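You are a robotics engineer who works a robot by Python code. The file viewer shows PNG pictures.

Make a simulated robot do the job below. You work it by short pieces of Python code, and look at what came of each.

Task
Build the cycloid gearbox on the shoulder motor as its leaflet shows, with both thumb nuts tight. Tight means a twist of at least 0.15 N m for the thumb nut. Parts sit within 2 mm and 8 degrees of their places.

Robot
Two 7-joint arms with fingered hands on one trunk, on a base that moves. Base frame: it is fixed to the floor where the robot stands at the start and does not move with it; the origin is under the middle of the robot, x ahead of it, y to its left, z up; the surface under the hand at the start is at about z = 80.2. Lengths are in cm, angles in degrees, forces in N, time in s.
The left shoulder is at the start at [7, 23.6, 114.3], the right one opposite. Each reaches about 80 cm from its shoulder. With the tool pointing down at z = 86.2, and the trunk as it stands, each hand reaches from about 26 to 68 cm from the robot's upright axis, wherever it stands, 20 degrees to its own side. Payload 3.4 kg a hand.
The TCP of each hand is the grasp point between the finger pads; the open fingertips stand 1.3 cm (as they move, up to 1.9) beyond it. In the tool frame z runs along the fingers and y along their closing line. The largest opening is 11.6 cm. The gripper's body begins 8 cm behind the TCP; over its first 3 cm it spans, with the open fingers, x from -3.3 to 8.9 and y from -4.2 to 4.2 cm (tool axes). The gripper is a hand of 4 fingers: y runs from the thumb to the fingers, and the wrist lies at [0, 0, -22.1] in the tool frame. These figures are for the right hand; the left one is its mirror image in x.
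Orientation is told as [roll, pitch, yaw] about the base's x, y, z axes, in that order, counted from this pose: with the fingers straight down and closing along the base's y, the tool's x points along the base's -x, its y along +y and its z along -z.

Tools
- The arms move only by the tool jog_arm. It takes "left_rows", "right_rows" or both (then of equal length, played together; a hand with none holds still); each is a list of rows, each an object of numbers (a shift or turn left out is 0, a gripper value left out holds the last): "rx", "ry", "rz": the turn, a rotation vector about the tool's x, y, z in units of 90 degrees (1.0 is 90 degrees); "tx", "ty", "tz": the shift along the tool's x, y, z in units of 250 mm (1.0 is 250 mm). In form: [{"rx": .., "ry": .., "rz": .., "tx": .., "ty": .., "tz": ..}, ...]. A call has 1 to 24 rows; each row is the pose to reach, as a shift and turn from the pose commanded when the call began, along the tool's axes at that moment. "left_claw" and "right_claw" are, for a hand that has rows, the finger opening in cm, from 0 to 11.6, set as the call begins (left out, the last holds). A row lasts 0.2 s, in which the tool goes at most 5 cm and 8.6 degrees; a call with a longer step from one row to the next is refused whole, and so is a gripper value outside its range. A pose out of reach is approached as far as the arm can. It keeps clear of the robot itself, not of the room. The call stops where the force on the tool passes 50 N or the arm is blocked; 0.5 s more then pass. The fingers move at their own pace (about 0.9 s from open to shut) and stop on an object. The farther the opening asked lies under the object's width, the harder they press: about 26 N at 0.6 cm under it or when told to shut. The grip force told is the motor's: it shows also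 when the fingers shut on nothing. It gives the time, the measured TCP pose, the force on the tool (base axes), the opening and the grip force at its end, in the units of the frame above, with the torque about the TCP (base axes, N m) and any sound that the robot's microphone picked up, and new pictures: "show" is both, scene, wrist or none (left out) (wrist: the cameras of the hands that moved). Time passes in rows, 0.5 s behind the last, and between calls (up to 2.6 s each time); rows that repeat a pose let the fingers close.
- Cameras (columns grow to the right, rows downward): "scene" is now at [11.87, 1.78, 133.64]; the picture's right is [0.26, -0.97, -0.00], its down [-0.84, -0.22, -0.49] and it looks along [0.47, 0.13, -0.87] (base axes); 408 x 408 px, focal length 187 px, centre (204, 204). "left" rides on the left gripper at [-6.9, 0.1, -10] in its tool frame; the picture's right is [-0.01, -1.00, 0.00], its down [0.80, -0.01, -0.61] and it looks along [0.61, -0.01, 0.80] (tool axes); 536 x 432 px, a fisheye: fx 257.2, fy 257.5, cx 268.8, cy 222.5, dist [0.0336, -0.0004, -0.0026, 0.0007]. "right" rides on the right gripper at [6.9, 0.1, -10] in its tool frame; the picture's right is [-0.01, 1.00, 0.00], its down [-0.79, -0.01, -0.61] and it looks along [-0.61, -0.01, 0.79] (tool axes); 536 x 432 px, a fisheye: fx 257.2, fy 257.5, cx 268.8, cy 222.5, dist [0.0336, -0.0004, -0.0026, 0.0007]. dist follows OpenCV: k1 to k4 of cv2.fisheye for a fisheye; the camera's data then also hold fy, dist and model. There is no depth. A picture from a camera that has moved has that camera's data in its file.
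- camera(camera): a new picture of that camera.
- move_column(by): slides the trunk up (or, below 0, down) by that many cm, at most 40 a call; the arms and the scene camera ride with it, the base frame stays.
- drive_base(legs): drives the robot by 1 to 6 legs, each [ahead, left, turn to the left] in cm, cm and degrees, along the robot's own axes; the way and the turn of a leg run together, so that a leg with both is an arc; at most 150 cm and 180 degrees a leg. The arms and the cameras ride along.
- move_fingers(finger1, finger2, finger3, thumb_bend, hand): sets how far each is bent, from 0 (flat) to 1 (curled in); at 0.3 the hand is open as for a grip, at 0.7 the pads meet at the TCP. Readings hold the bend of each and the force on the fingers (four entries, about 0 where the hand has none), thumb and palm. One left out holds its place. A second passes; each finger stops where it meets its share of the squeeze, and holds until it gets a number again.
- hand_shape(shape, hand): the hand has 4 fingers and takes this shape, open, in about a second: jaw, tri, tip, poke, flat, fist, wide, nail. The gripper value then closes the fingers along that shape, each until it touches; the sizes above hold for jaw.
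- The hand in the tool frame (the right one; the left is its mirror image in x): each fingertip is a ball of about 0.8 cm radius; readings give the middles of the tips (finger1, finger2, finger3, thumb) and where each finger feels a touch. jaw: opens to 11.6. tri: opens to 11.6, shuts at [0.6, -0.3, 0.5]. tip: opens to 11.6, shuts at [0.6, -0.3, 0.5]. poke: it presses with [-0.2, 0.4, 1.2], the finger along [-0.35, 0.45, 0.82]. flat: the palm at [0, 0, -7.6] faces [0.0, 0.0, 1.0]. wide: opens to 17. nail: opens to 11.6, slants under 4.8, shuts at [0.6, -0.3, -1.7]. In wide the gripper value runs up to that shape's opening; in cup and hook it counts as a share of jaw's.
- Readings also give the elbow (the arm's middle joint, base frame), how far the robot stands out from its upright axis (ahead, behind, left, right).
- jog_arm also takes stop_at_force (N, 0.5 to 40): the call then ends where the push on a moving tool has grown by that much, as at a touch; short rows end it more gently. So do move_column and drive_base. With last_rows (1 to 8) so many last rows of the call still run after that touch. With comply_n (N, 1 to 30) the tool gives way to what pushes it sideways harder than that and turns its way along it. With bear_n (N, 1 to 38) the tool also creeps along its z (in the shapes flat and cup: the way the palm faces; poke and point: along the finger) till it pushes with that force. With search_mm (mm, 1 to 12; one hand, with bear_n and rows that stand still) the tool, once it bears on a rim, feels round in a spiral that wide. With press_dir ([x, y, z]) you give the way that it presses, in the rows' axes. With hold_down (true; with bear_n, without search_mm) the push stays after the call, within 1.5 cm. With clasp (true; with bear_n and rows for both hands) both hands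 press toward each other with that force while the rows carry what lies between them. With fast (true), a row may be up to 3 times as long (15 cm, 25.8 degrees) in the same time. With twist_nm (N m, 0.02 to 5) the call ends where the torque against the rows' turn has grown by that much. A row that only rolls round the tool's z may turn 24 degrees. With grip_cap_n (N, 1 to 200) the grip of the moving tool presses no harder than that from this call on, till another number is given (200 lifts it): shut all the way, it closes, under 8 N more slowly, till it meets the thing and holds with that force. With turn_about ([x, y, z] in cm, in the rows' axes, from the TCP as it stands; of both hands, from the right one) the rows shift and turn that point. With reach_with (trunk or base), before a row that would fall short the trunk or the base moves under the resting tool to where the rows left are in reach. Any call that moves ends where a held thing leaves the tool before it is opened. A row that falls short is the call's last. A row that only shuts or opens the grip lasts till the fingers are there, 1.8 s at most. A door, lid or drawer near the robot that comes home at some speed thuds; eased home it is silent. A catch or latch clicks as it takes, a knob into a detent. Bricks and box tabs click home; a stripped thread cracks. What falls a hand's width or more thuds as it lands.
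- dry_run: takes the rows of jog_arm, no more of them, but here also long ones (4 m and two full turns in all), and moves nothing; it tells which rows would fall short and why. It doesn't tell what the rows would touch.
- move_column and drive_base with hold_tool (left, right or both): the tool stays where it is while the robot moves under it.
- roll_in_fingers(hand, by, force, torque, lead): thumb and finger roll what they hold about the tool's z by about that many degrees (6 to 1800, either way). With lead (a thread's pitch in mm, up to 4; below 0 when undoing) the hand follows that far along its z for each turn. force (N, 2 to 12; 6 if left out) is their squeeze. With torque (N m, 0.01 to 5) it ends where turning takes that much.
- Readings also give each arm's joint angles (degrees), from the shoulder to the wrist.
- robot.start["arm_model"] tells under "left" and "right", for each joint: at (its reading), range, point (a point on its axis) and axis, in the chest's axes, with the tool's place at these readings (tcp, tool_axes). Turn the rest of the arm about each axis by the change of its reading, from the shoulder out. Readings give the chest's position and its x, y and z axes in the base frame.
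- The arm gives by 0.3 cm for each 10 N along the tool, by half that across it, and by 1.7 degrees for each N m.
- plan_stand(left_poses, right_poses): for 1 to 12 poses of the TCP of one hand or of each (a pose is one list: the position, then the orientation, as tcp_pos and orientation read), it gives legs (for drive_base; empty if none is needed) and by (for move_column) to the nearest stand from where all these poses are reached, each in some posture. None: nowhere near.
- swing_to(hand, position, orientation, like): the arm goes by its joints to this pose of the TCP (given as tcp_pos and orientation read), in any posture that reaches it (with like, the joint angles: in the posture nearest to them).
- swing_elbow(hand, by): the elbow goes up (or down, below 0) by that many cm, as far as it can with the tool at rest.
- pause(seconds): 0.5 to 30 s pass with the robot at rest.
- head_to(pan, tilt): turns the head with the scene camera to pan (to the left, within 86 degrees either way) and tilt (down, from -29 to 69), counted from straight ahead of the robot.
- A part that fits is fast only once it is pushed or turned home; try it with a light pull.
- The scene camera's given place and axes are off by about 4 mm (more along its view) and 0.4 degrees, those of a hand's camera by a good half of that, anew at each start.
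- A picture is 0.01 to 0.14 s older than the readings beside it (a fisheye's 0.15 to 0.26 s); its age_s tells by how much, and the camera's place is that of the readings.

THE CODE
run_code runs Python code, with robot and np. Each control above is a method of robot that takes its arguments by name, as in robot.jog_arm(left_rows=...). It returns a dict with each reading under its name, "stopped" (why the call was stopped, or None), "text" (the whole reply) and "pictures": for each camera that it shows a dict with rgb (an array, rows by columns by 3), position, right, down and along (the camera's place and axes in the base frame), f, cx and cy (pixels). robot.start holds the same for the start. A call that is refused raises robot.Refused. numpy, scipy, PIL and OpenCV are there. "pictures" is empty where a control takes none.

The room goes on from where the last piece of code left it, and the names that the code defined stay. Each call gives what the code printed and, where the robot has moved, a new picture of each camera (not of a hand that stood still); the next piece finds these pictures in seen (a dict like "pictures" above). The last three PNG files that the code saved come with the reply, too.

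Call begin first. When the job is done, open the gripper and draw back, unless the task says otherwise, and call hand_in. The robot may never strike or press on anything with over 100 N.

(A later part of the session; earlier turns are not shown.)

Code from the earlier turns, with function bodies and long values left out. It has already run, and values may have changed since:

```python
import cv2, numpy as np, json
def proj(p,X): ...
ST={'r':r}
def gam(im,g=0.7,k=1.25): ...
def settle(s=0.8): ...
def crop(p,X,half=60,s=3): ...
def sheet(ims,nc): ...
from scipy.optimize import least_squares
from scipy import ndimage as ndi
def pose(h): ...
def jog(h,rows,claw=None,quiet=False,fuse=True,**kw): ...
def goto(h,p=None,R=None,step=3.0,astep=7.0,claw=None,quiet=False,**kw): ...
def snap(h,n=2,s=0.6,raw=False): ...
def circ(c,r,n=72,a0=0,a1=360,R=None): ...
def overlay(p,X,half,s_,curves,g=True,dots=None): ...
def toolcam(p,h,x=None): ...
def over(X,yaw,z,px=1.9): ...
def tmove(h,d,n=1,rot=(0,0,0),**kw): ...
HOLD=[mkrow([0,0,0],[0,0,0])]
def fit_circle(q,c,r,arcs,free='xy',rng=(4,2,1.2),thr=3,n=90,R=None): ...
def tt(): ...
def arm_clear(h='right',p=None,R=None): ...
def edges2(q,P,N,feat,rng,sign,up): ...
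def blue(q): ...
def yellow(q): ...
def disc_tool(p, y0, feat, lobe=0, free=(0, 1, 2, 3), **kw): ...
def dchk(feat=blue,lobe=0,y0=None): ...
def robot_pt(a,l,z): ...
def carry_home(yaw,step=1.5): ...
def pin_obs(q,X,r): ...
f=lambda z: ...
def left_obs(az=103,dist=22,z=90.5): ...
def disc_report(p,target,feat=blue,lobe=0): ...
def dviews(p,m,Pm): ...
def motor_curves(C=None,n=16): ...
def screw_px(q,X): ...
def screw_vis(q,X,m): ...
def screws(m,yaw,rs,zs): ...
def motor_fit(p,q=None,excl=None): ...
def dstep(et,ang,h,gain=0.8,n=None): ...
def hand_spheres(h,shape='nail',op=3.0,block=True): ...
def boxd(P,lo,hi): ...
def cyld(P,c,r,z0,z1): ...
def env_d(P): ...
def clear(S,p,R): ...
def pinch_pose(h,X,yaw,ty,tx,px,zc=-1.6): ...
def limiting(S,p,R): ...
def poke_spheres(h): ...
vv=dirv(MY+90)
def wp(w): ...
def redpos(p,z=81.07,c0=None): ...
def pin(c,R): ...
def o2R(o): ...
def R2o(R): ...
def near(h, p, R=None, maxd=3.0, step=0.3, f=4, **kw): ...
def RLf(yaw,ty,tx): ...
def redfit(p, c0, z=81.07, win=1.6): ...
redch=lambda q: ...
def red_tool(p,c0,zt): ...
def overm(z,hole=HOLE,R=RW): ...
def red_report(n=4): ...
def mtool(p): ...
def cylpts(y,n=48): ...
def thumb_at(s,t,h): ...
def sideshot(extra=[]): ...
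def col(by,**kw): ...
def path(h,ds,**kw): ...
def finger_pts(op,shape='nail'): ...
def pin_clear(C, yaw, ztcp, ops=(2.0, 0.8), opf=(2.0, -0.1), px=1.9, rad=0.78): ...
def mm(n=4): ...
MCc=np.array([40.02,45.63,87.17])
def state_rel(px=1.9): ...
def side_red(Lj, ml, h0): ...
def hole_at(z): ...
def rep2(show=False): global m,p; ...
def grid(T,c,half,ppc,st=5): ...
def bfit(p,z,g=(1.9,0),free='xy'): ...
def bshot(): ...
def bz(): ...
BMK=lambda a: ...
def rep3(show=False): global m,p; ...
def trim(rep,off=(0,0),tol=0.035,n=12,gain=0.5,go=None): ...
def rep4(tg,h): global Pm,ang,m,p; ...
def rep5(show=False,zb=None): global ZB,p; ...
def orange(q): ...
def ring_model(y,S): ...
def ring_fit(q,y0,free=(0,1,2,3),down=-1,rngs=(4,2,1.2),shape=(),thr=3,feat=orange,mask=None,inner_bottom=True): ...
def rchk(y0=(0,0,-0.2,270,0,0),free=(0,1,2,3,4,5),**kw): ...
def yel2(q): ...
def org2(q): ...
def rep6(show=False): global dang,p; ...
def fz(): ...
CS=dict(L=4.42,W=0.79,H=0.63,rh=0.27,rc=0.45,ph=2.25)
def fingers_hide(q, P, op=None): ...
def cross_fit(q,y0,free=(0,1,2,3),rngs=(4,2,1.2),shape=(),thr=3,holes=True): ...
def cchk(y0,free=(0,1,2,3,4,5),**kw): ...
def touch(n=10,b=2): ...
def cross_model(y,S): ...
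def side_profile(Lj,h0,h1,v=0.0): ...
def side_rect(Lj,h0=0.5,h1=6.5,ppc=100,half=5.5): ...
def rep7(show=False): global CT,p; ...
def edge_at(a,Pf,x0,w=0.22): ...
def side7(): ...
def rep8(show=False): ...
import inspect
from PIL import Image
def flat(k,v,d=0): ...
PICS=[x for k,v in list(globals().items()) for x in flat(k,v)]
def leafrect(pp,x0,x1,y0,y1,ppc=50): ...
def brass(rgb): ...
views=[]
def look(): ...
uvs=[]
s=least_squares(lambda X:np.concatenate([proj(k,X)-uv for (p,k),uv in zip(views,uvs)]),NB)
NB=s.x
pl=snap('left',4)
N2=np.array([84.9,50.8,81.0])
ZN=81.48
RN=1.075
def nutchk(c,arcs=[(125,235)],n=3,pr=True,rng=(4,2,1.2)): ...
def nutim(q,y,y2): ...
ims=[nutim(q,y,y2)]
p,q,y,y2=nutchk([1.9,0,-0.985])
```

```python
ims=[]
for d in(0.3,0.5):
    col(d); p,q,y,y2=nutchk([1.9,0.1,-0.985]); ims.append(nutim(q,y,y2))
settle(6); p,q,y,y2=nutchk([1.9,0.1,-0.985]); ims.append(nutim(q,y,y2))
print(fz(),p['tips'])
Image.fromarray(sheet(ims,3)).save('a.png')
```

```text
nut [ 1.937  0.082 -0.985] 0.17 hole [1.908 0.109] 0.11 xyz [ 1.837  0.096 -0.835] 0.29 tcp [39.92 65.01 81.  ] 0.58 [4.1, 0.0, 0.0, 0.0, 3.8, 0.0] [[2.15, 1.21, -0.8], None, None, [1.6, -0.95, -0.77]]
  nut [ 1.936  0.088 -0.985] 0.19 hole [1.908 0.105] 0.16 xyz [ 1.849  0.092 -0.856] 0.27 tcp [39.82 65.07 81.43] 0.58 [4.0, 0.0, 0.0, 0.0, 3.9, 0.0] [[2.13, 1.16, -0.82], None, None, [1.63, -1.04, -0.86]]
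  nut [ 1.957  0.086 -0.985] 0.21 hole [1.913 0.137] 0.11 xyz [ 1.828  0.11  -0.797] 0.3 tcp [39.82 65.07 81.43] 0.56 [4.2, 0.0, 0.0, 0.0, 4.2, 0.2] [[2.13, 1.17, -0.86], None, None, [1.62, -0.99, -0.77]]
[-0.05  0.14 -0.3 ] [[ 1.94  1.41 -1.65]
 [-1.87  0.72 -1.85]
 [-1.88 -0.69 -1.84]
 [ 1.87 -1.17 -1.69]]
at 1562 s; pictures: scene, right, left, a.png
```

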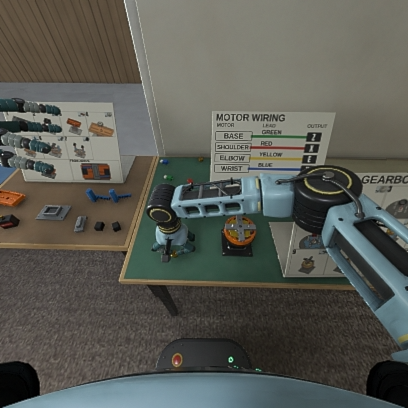

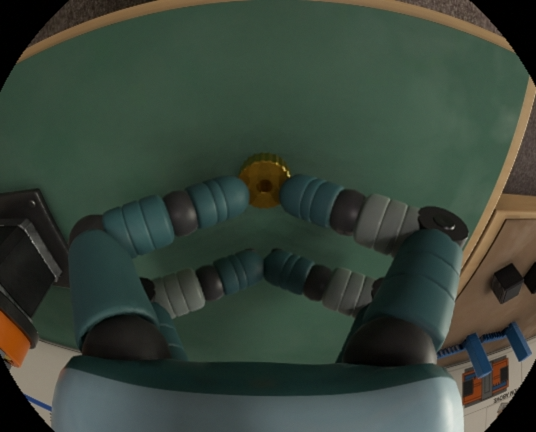

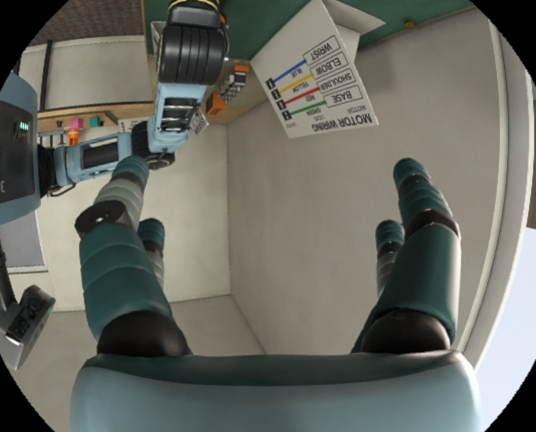

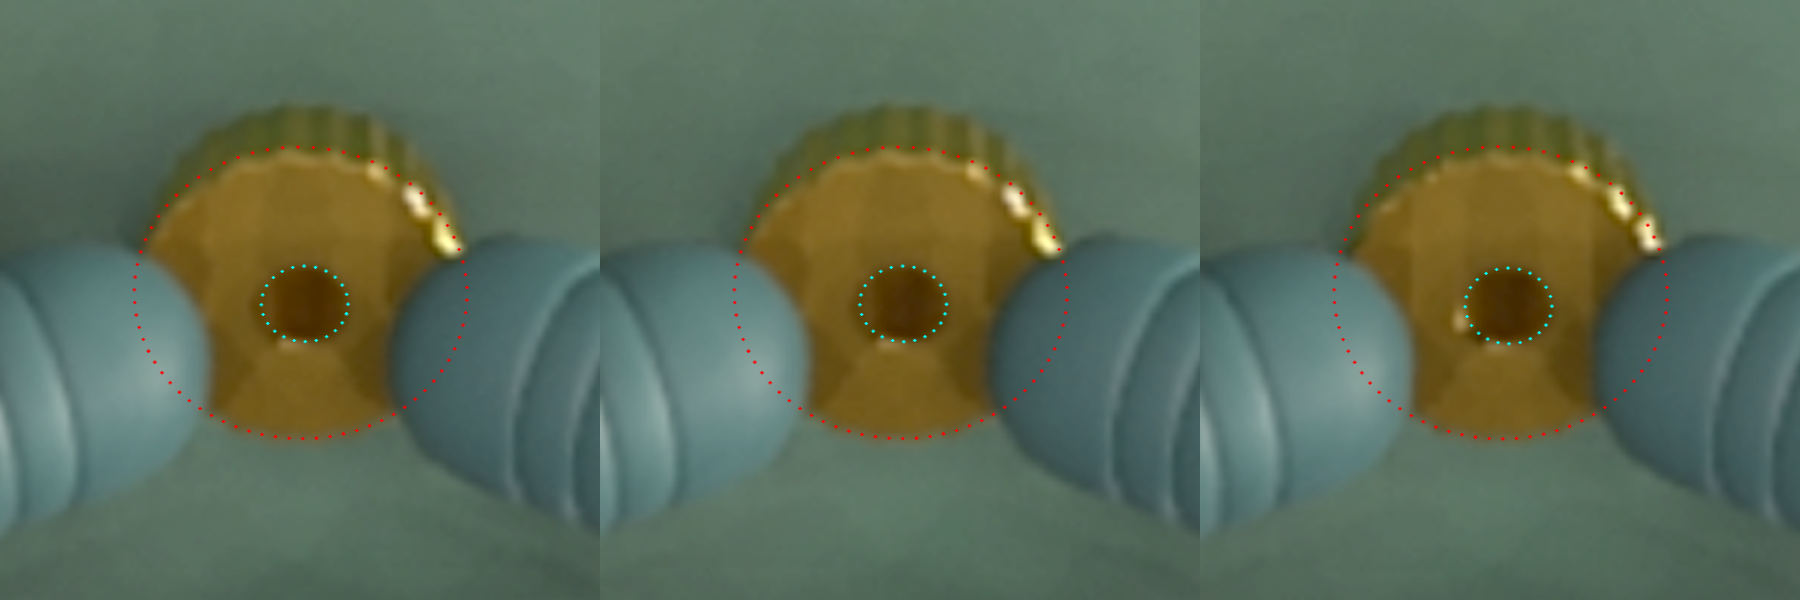

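```python
col(-0.7); ims=[]
for i in range(3):
    settle(8); p,q,y,y2=nutchk([1.9,0.1,-0.985]); ims.append(nutim(q,y,y2))
Image.fromarray(sheet(ims,3)).save('a.png')
```

```text
nut [ 1.948  0.079 -0.985] 0.25 hole [1.907 0.112] 0.15 xyz [ 1.832  0.088 -0.817] 0.23 tcp [39.93 64.99 80.79] 0.56 [4.2, 0.0, 0.0, 0.0, 4.2, 0.1] [[2.03, 1.14, -0.79], None, None, [1.61, -0.99, -0.78]]
  nut [ 1.947  0.073 -0.985] 0.25 hole [1.907 0.107] 0.16 xyz [ 1.818  0.092 -0.79 ] 0.33 tcp [39.93 64.99 80.79] 0.56 [4.2, 0.1, 0.0, 0.1, 4.1, 0.0] [[2.07, 1.18, -0.78], None, None, [1.56, -0.96, -0.78]]
  nut [ 1.949  0.076 -0.985] 0.2 hole [1.908 0.108] 0.13 xyz [ 1.823  0.089 -0.8  ] 0.28 tcp [39.94 64.99 80.79] 0.56 [4.3, 0.0, 0.0, 0.1, 4.2, 0.1] [[2.09, 1.16, -0.81], None, None, [1.59, -1.07, -0.77]]
at 1588 s; pictures: scene, right, left, a.png
```

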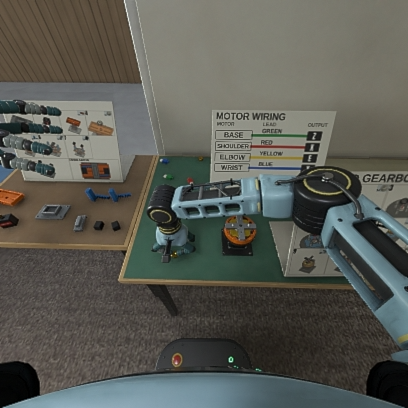

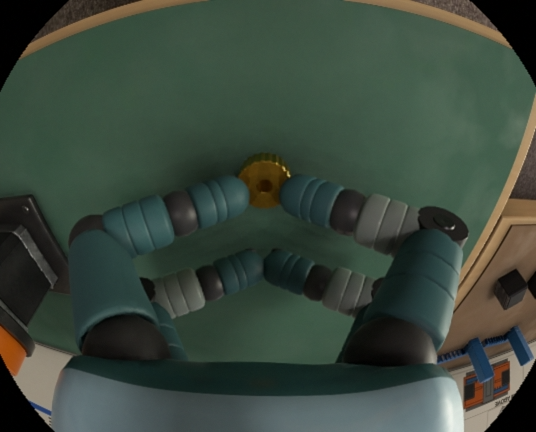

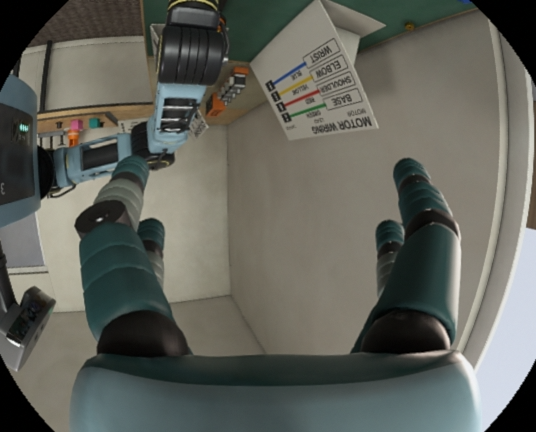

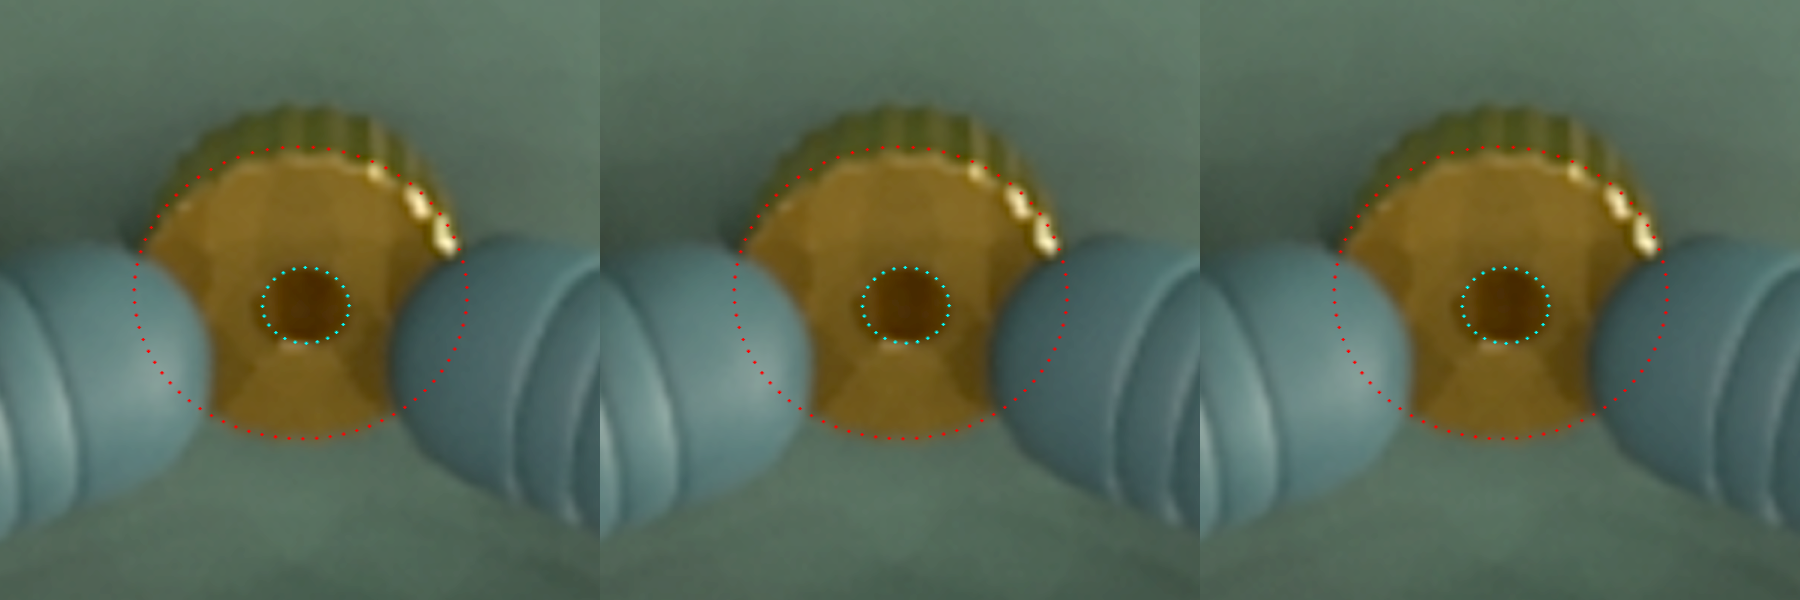

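```python
print(ST['r']['chest position'],ST['r']['robot x, y, heading'])
col(116.5-ST['r']['chest position'][2]); tt()
SF=MCc-2.245*vv; SN=MCc+2.245*vv
p0=pose('right')[0]
goto('right',[p0[0],p0[1],93.5],[0,0,-9.6],step=0.7,quiet=True); tt()
goto('right',over(SF,-9.6,93.5),[0,0,-9.6],step=0.8,quiet=True); tt()
p,q,y,y2=nutchk([1.9,0.1,-0.985])
print(arm_clear('right'))
Image.fromarray(p['rgb']).resize((1072,864),Image.BICUBIC).save('a.png')
```

```text
[-0.74, 62.12, 114.72] [-1.16, 62.04, -8.4]
   1589.5 [4.2, 0.1, 0.0, 0.2, 4.2, 0.0] [[2.09, 1.19, -0.79], None, None, [1.6, -0.99, -0.74]] 0.56
   1593.4 [4.1, 0.1, 0.0, 0.0, 4.1, 0.0] [[2.04, 1.23, -0.79], None, None, [1.58, -1.03, -0.81]] 0.56
   1599.9 [4.2, 0.0, 0.1, 0.1, 4.1, 0.0] [[1.94, 1.24, -0.82], None, None, [1.59, -1.01, -0.81]] 0.56
  nut [ 1.942  0.098 -0.985] 0.34 hole [1.9   0.118] 0.33 xyz [ 1.8    0.097 -0.776] 0.23 tcp [41.48 43.08 93.58] 0.56 [4.1, 0.0, 0.0, 0.1, 4.1, 0.0] [[1.97, 1.21, -0.8], None, None, [1.66, -1.01, -0.84]]
   elbow [ 22.55  19.07 117.66] forearm axis {'gear': 11.7, 'wiring': 34.2} hand axis {'gear': 10.5, 'wiring': 27.7} hand surface {'gear': 3.3, 'wiring': 21.2}
{'gear': 11.7, 'wiring': 34.2}
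at 1600 s; pictures: scene, right, left, a.png
```

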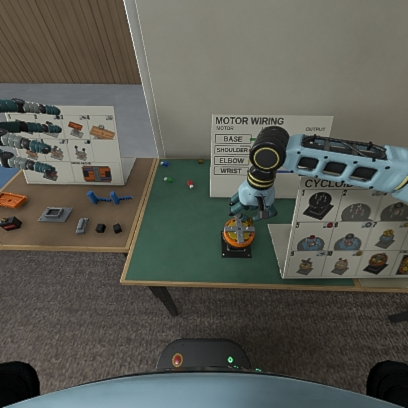

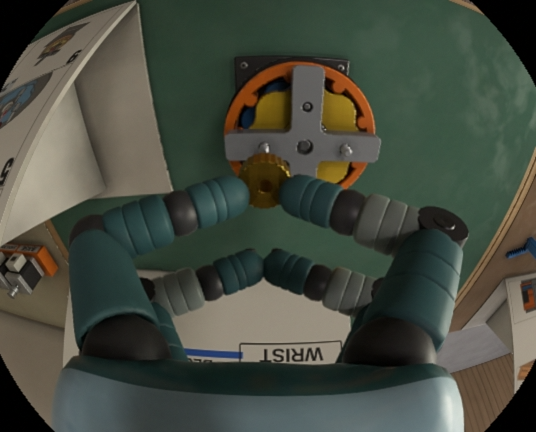

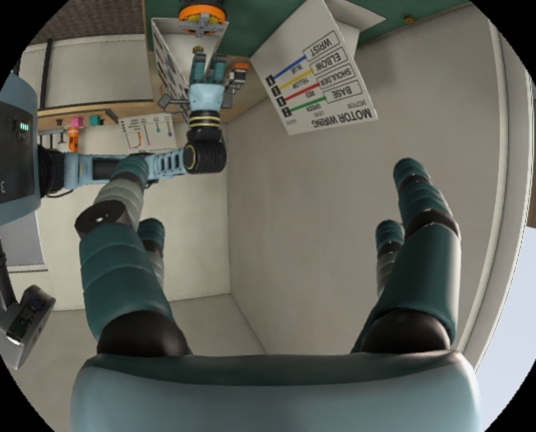

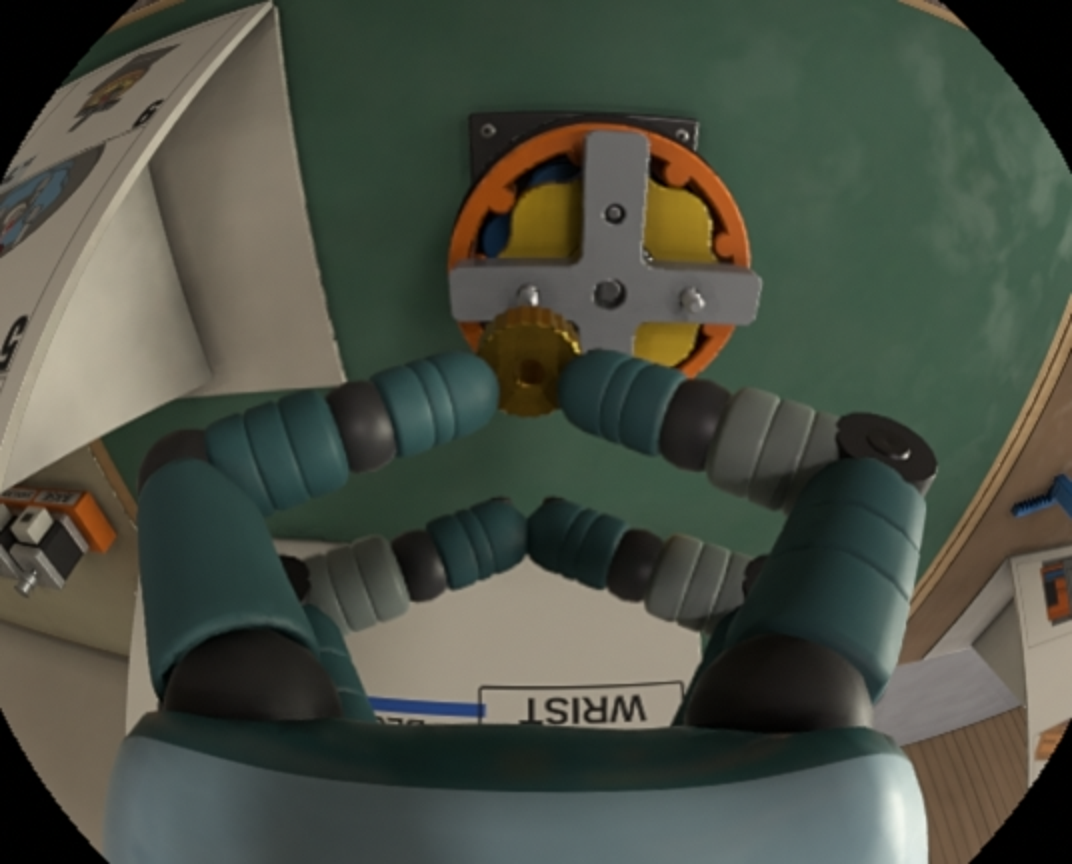

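```python
left_obs(az=80.4,dist=22,z=92)
Lj=snap('left',4); tt()
Xs=SF+[0,0,4.5]
Image.fromarray(gam(crop(Lj,Xs,55,9))[::-1,::-1]).save('a.png')
p=snap('right',4); qt=toolcam(p,'right')
Rt=p['kR']; c=Rt.T@(MCc+[0,0,2.7]-p['kp']); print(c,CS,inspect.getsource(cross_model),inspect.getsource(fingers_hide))
```

```text
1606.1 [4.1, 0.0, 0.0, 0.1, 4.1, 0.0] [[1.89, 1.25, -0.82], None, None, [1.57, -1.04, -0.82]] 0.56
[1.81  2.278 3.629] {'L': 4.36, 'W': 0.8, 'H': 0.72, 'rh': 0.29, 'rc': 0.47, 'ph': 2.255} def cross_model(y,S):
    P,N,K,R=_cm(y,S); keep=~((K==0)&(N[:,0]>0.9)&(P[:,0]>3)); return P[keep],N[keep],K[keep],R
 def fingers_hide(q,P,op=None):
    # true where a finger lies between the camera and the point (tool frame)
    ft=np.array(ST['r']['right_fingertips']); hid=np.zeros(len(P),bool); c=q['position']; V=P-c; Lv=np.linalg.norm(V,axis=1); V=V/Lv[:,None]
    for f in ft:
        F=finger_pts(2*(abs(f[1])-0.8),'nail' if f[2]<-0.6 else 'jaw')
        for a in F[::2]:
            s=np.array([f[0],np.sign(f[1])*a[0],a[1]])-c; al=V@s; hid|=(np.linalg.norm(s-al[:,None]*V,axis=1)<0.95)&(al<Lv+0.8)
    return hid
at 1607 s; pictures: scene, left, a.png
```

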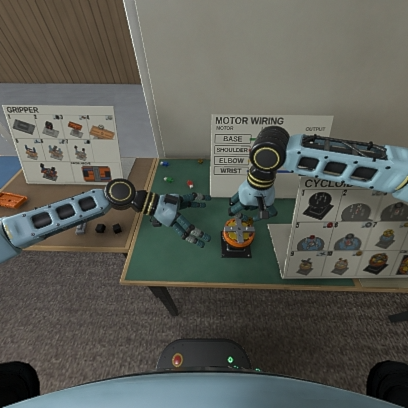

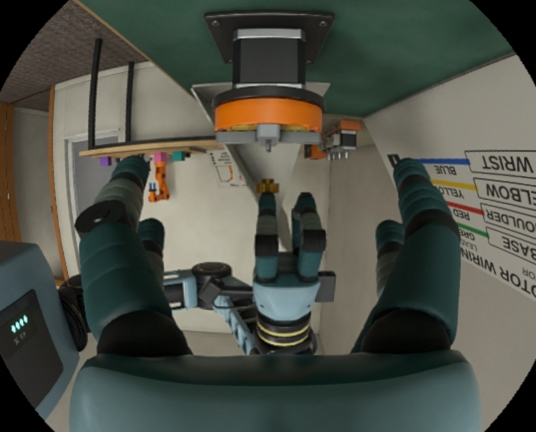

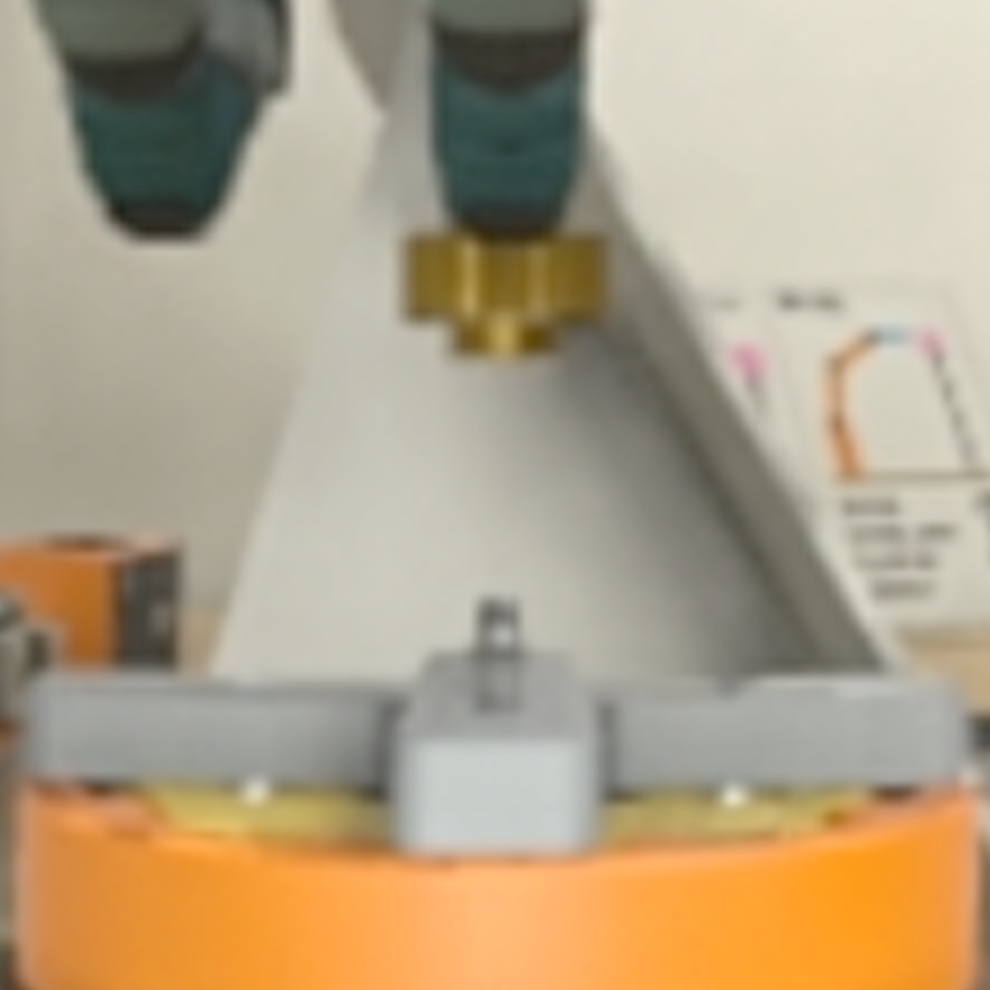

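```python
y0=np.array([1.81,2.278,3.629,0,0,0.])
ycr,e,n,S_,P=cross_fit(qt,y0,free=(0,1,2,3),rngs=(5,3,1.5,1.0)); print(ycr,e,n)
def studs_t(y):
    a=np.radians(y[3]); d=np.array([-np.sin(a),np.cos(a),0]); return y[:3]-2.245*d,y[:3]+2.245*d
sf,sn=studs_t(ycr); print(sf,sn)
Image.fromarray(overlay(qt,ycr[:3],85,6,[P,circ(sf,0.25,12),circ(sf-[0,0,0.75],0.25,12),circ(sn,0.25,12),circ(sn-[0,0,0.75],0.25,12)])).save('a.png')
Image.fromarray(gam(crop(qt,[1.85,0,1.2],45,11))).save('b.png')
```

```text
[1.85  2.296 3.522 0.102 0.    0.   ] 0.1743536990141561 79
[1.854 0.051 3.522] [1.846 4.541 3.522]
at 1607 s; pictures: a.png, b.png
```

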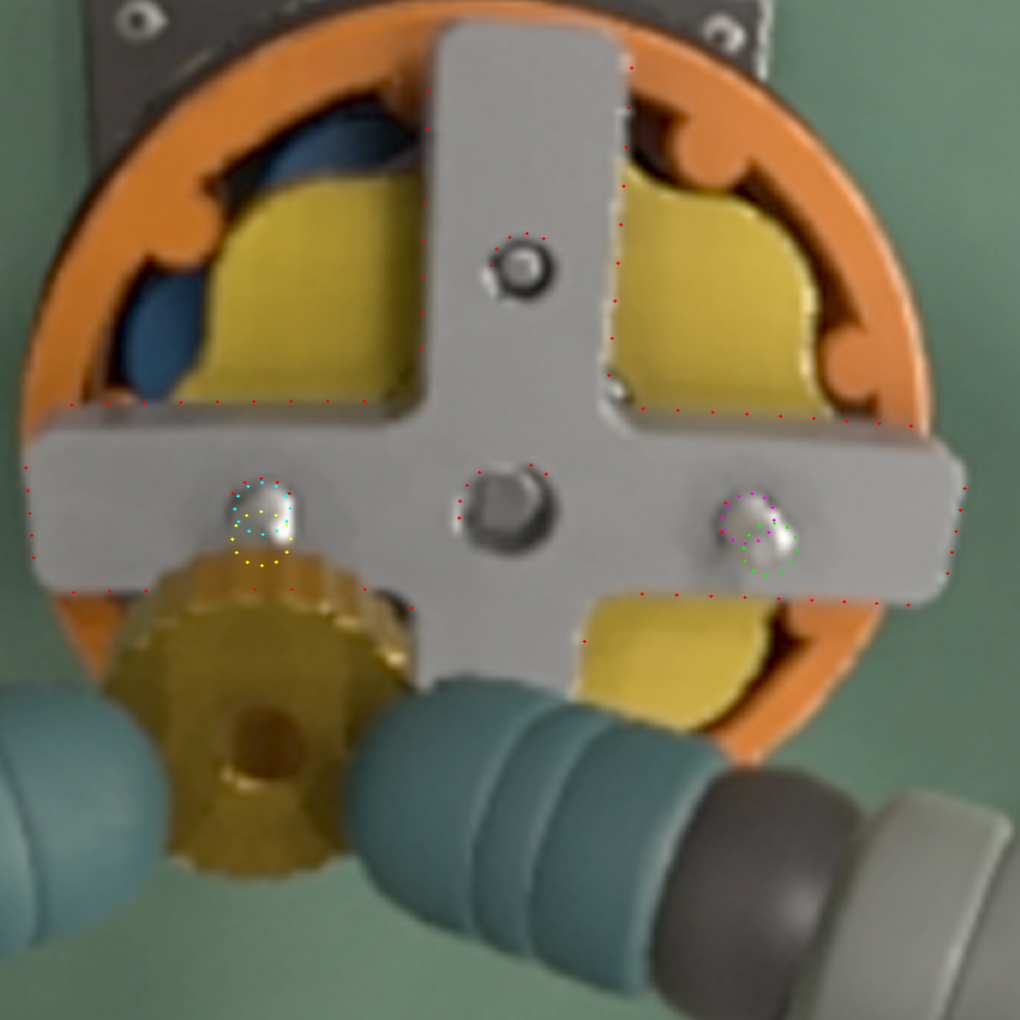

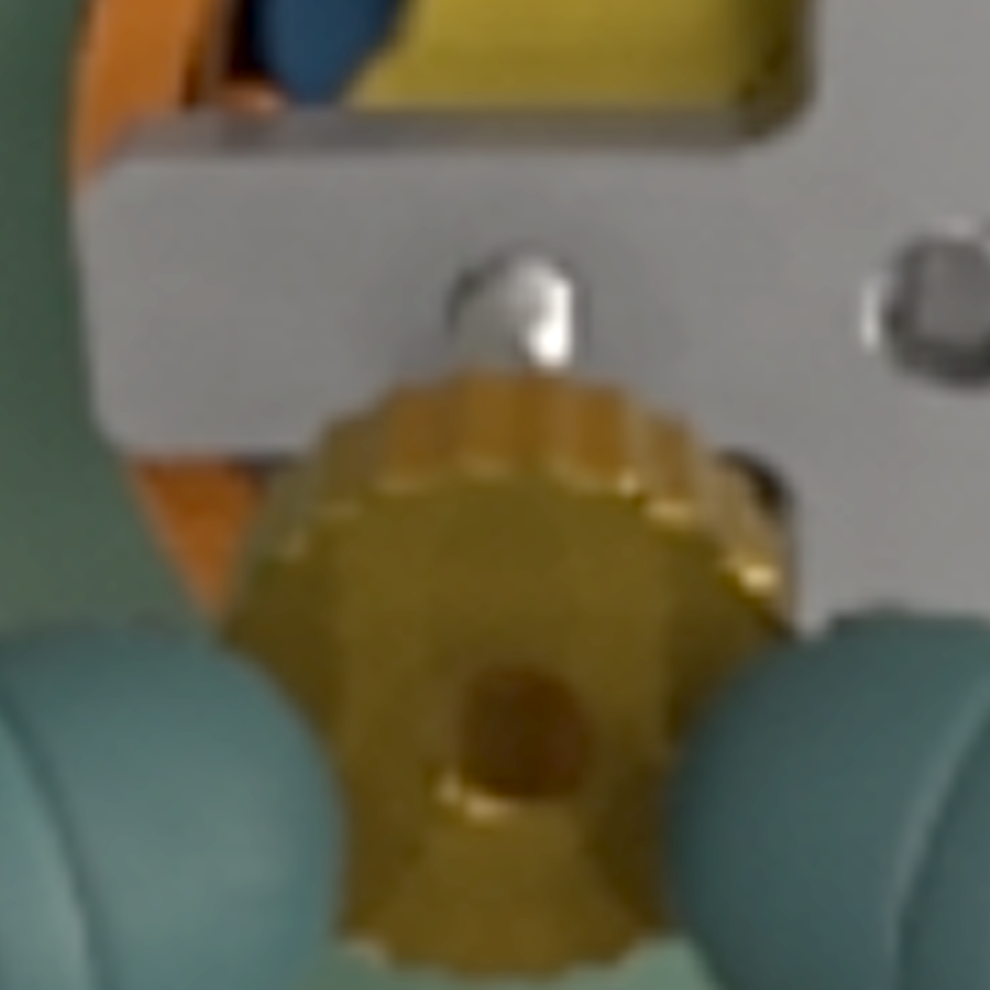

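```python
def srect(Lj,S,h0=2.0,h1=6.0,half=2.5,ppc=160):
    # plane through S, across the line of sight; picture right = -uu side
    d=np.array(Lj['position'])-S; d[2]=0; d/=np.linalg.norm(d); e=np.cross([0,0,1],d)
    A,B=np.meshgrid(np.arange(-half,half,1/ppc)+0.5/ppc,np.arange(h1,h0,-1/ppc)); X=S+A[...,None]*e+B[...,None]*np.array([0,0,1.])
    m=proj(Lj,X).astype(np.float32); return cv2.remap(Lj['rgb'],m[...,0],m[...,1],cv2.INTER_CUBIC),e
def sedges(T,ha,hb,w,c=0,h1=6.0,half=2.5,ppc=160,tol=0.3):
    pr=T[int((h1-hb)*ppc):int((h1-ha)*ppc)].astype(float).mean(0); g=np.linalg.norm(ndi.gaussian_filter1d(pr,5,axis=0,order=1),axis=1); a=np.arange(len(g))/ppc-half+0.5/ppc
    out=[]
    for s in(-1,1):
        m=np.abs(a-c-s*w)<tol; out.append(a[m][g[m].argmax()])
    return round(np.mean(out),3),round((out[1]-out[0])/2,3)
def nutbot(q,c):
    y,res,k=fit_circle(q,c,RN,[(-65,65)],free='xy',rng=(2.5,1.2),thr=2); return y[:3],res,k
print(nutbot(qt,[1.83,0.1,0.03]))
col(-2.0)
p=snap('right',4); qt=toolcam(p,'right')
ycr,e,n,S_,P=cross_fit(qt,ycr-[0,0,2,0,0,0],free=(0,1,2,3),rngs=(4,2,1.0)); print(ycr,e,n,studs_t(ycr)[0]); print(nutbot(qt,[1.83,0.1,0.03]))
print(fit_circle(qt,[1.83,0.1,-0.82],RN,[(130,230)],free='xy',rng=(3,1.2)),fit_circle(qt,[1.83,0.1,-0.82],0.28,[(0,360)],free='xy',rng=(2,1.2)))
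Image.fromarray(overlay(qt,ycr[:3],95,5,[P])).save('b.png')
Lj=snap('left',6); T,e_=srect(Lj,SF); print(e_)
Image.fromarray(gam(T)).save('a.png')
```

```text
(array([1.809, 0.066, 0.03 ]), np.float64(0.17742142522586418), np.int64(30))
[1.841 2.267 1.524 0.216 0.    0.   ] 0.2981117898222087 74 [1.849 0.022 1.524]
(array([1.798, 0.062, 0.03 ]), np.float64(0.2128566806206134), np.int64(33))
(array([ 1.805,  0.098, -0.82 ,  1.075]), np.float64(0.17732874347680033), np.int64(19)) (array([ 1.824,  0.061, -0.82 ,  0.28 ]), np.float64(0.2673235685965999), np.int64(76))
[-0.984  0.178  0.   ]
at 1609 s; pictures: scene, right, left, b.png, a.png
```

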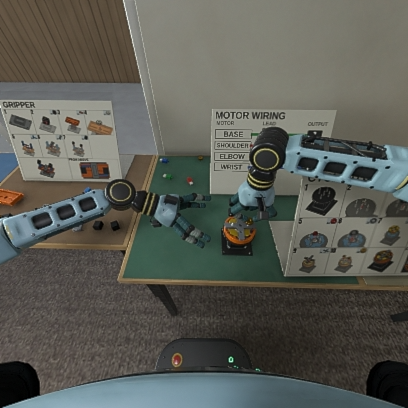

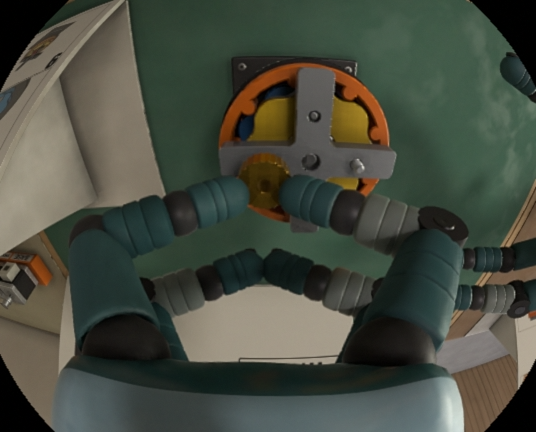

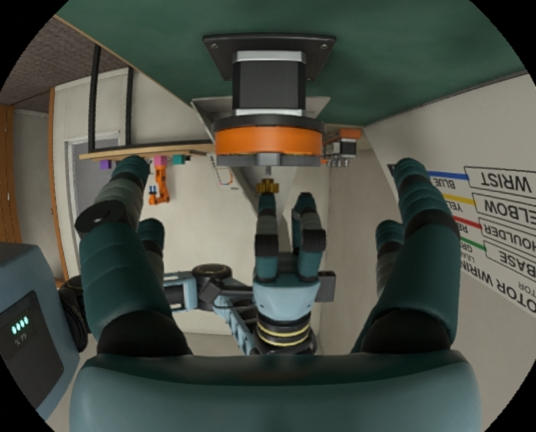

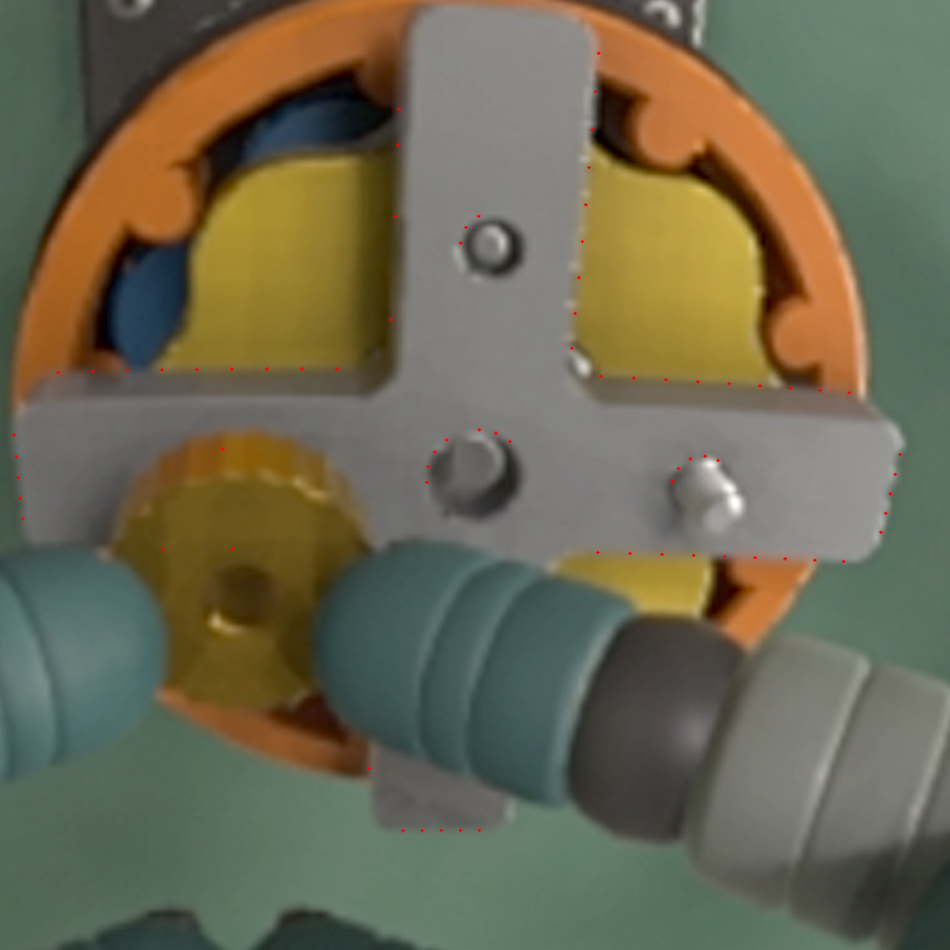

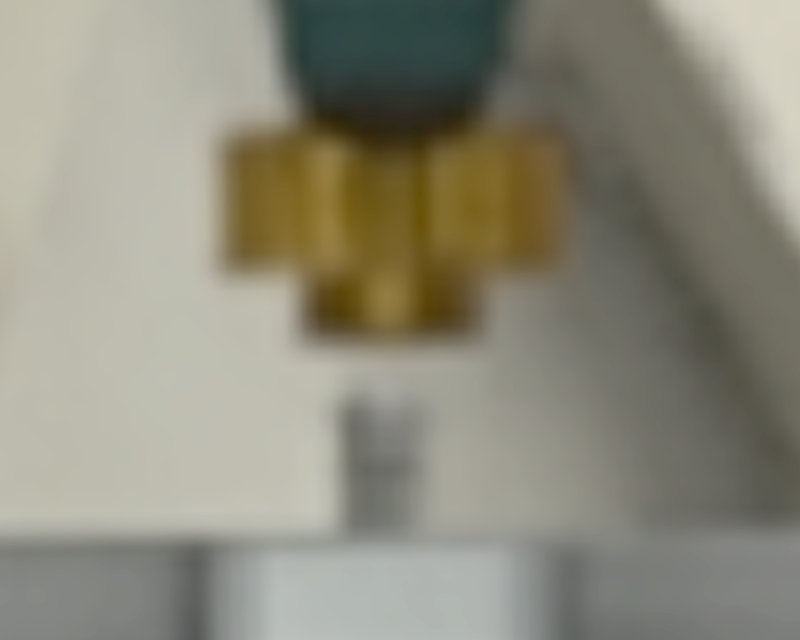

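```python
pl,Rl=pose('left'); goto('left',pl+[0,0,2.6],Rl,step=1,quiet=True)
NT=np.array([1.885,0.06])
def rep(side=True,S=None,which=0):
    global ycr,Lj,T,qt,P
    p=snap('right',3); qt=toolcam(p,'right')
    ycr,e,n,S_,P=cross_fit(qt,ycr,free=(0,1,2,3),rngs=(3,1.5,1.0)); st=studs_t(ycr)[which]
    nb=nutbot(qt,[1.83,0.07,0.03])[0]
    s='stud %s nutb %s e %.2f ff %s'%(st,nb[:2],e,ST['r']['right_finger forces'])
    if side:
        Lj=snap('left',4); T,_=srect(Lj,SF if which==0 else SN)
    print(s); return st-np.r_[nb[:2]+[0.08,0],0]
g=rep(); print(g)
for hb in [(2.9,3.2),(3.2,3.4)]: print(hb,sedges(T,*hb,0.25,c=-0.08,tol=0.15))
print(sedges(T,3.95,4.15,0.56,c=-0.05,tol=0.2),sedges(T,4.4,4.9,1.08,c=-0.05,tol=0.2))
Image.fromarray(gam(T)).save('a.png')
```

```text
stud [1.847 0.025 1.523] nutb [1.798 0.072] e 0.23 ff [4.1, 0.0, 0.0, 0.0, 4.1, 0.1]
[-0.031 -0.047  1.523]
(2.9, 3.2) (np.float64(-0.053), np.float64(0.231))
(3.2, 3.4) (np.float64(-0.05), np.float64(0.209))
(np.float64(0.028), np.float64(0.575)) (np.float64(-0.006), np.float64(1.097))
at 1611 s; pictures: scene, left, a.png
```

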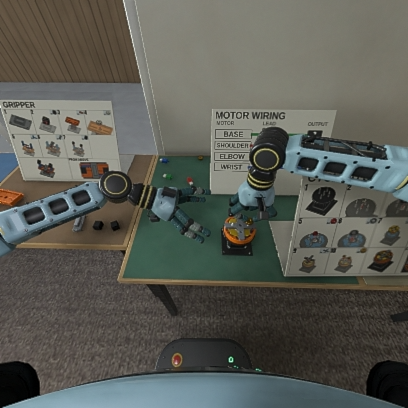

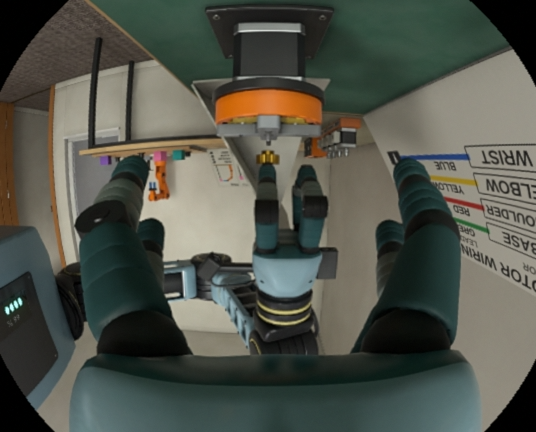

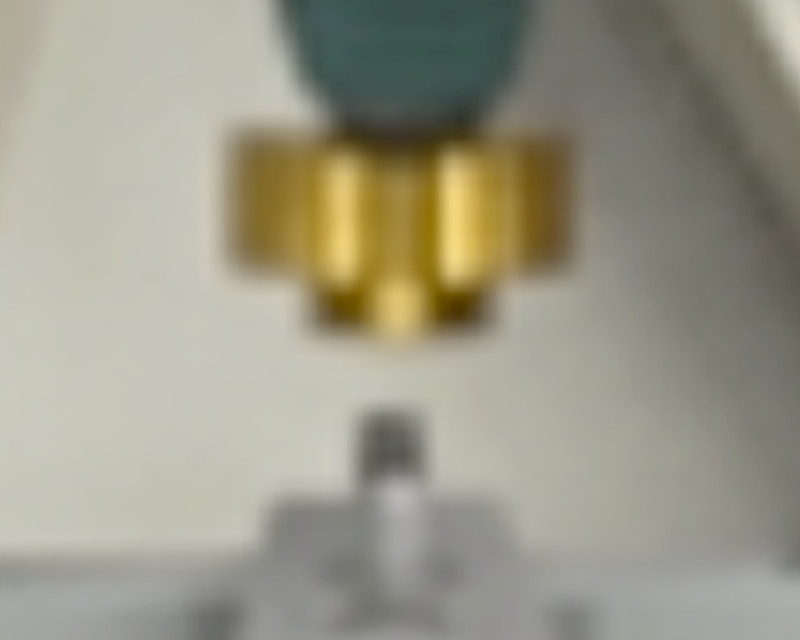

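```python
go,ok=trim(lambda: rep(side=False),off=(-0.02,0),tol=0.03,go=g); print(go,ok)
g=rep(); print(sedges(T,3.15,3.35,0.22,c=-0.05,tol=0.15),sedges(T,3.98,4.12,0.56,c=-0.05,tol=0.2),sedges(T,4.4,4.9,1.08,c=-0.05,tol=0.2))
F0=fz(); print(F0)
Image.fromarray(gam(T)).save('a.png')
```

```text
stud [1.852 0.025 1.517] nutb [1.798 0.068] e 0.16 ff [4.1, 0.0, 0.1, 0.0, 4.2, 0.0]
stud [1.947 0.113 1.451] nutb [1.797 0.068] e 0.16 ff [4.1, 0.1, 0.0, 0.1, 4.1, 0.1]
stud [ 1.862 -0.006  1.498] nutb [1.798 0.065] e 0.23 ff [4.1, 0.1, 0.0, 0.0, 4.1, 0.0]
stud [1.858 0.078 1.537] nutb [1.799 0.073] e 0.20 ff [4.1, 0.0, 0.1, 0.0, 4.2, 0.0]
stud [1.964 0.163 1.474] nutb [1.799 0.069] e 0.30 ff [4.2, 0.1, 0.1, 0.1, 4.1, 0.1]
stud [1.87  0.049 1.508] nutb [1.798 0.073] e 0.17 ff [4.2, 0.0, 0.1, 0.0, 4.1, 0.0]
stud [1.872 0.053 1.515] nutb [1.798 0.074] e 0.21 ff [4.1, 0.1, 0.0, 0.0, 4.2, 0.1]
stud [1.98  0.004 1.485] nutb [1.8   0.065] e 0.22 ff [4.1, 0.1, 0.2, 0.0, 4.1, 0.0]
stud [1.975 0.019 1.493] nutb [1.799 0.067] e 0.29 ff [4.0, 0.1, 0.0, 0.0, 4.1, 0.0]
stud [1.881 0.003 1.519] nutb [1.798 0.068] e 0.23 ff [4.1, 0.0, 0.1, 0.0, 4.1, 0.0]
stud [ 1.884 -0.012  1.488] nutb [1.8   0.069] e 0.24 ff [4.1, 0.0, 0.1, 0.0, 4.1, 0.0]
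stud [ 1.883 -0.012  1.483] nutb [1.797 0.069] e 0.22 ff [4.1, 0.1, 0.0, 0.0, 4.1, 0.0]
[ 0.006 -0.081  1.483] False
stud [ 1.879 -0.007  1.488] nutb [1.798 0.068] e 0.28 ff [4.1, 0.0, 0.1, 0.0, 4.1, 0.1]
(np.float64(-0.053), np.float64(0.212)) (np.float64(-0.056), np.float64(0.572)) (np.float64(-0.022), np.float64(1.1))
[ 0.18 -0.18 -0.36]
at 1626 s; pictures: scene, a.png
```

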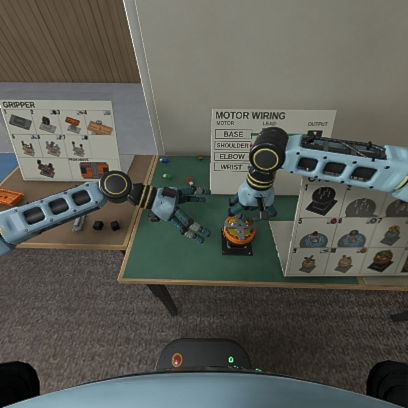

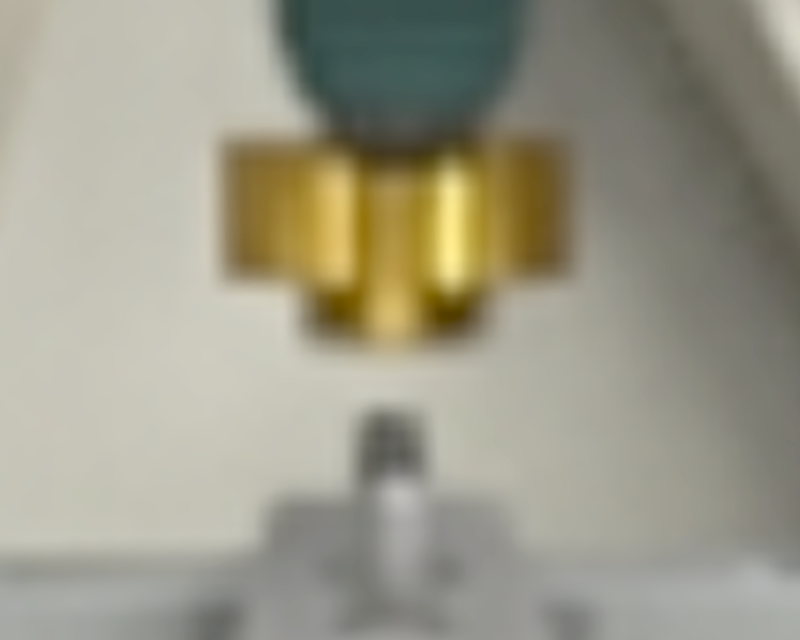

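```python
go,ok=trim(lambda: rep(side=False),off=(-0.01,0),tol=0.04,go=g); print(go,ok)
ims=[]
if ok:
    for d in(0.3,0.15,0.1):
        col(-d); F=fz(); g=rep(); print(d,F,g,ST['r']['right_touch']); ims.append(cv2.resize(gam(T),None,fx=0.6,fy=0.6))
        if F[2]>1.2: break
    Image.fromarray(sheet(ims,3)).save('a.png')
```

```text
stud [1.878 0.073 1.525] nutb [1.798 0.071] e 0.21 ff [4.0, 0.0, 0.0, 0.0, 4.1, 0.1]
[0.001 0.002 1.525] True
stud [1.922 0.132 1.197] nutb [1.797 0.063] e 0.25 ff [4.1, 0.0, 0.0, 0.0, 4.2, 0.0]
0.3 [-0.21  0.1  -0.36] [0.044 0.069 1.197] [[1.98, 1.21, -0.84], None, None, [1.53, -0.99, -0.86]]
stud [1.933 0.104 1.035] nutb [1.798 0.064] e 0.17 ff [4.2, 0.0, 0.1, 0.0, 4.1, 0.1]
0.15 [ 0.04  0.03 -0.33] [0.055 0.04  1.035] [[1.9, 1.15, -0.81], None, None, [1.6, -1.04, -0.87]]
stud [1.928 0.093 1.005] nutb [1.799 0.065] e 0.20 ff [4.1, 0.0, 0.0, 0.1, 4.1, 0.0]
0.1 [-0.05 -0.38 -0.59] [0.049 0.028 1.005] [[1.86, 1.15, -0.76], None, None, [1.54, -0.98, -0.78]]
at 1635 s; pictures: scene, right, left, a.png
```

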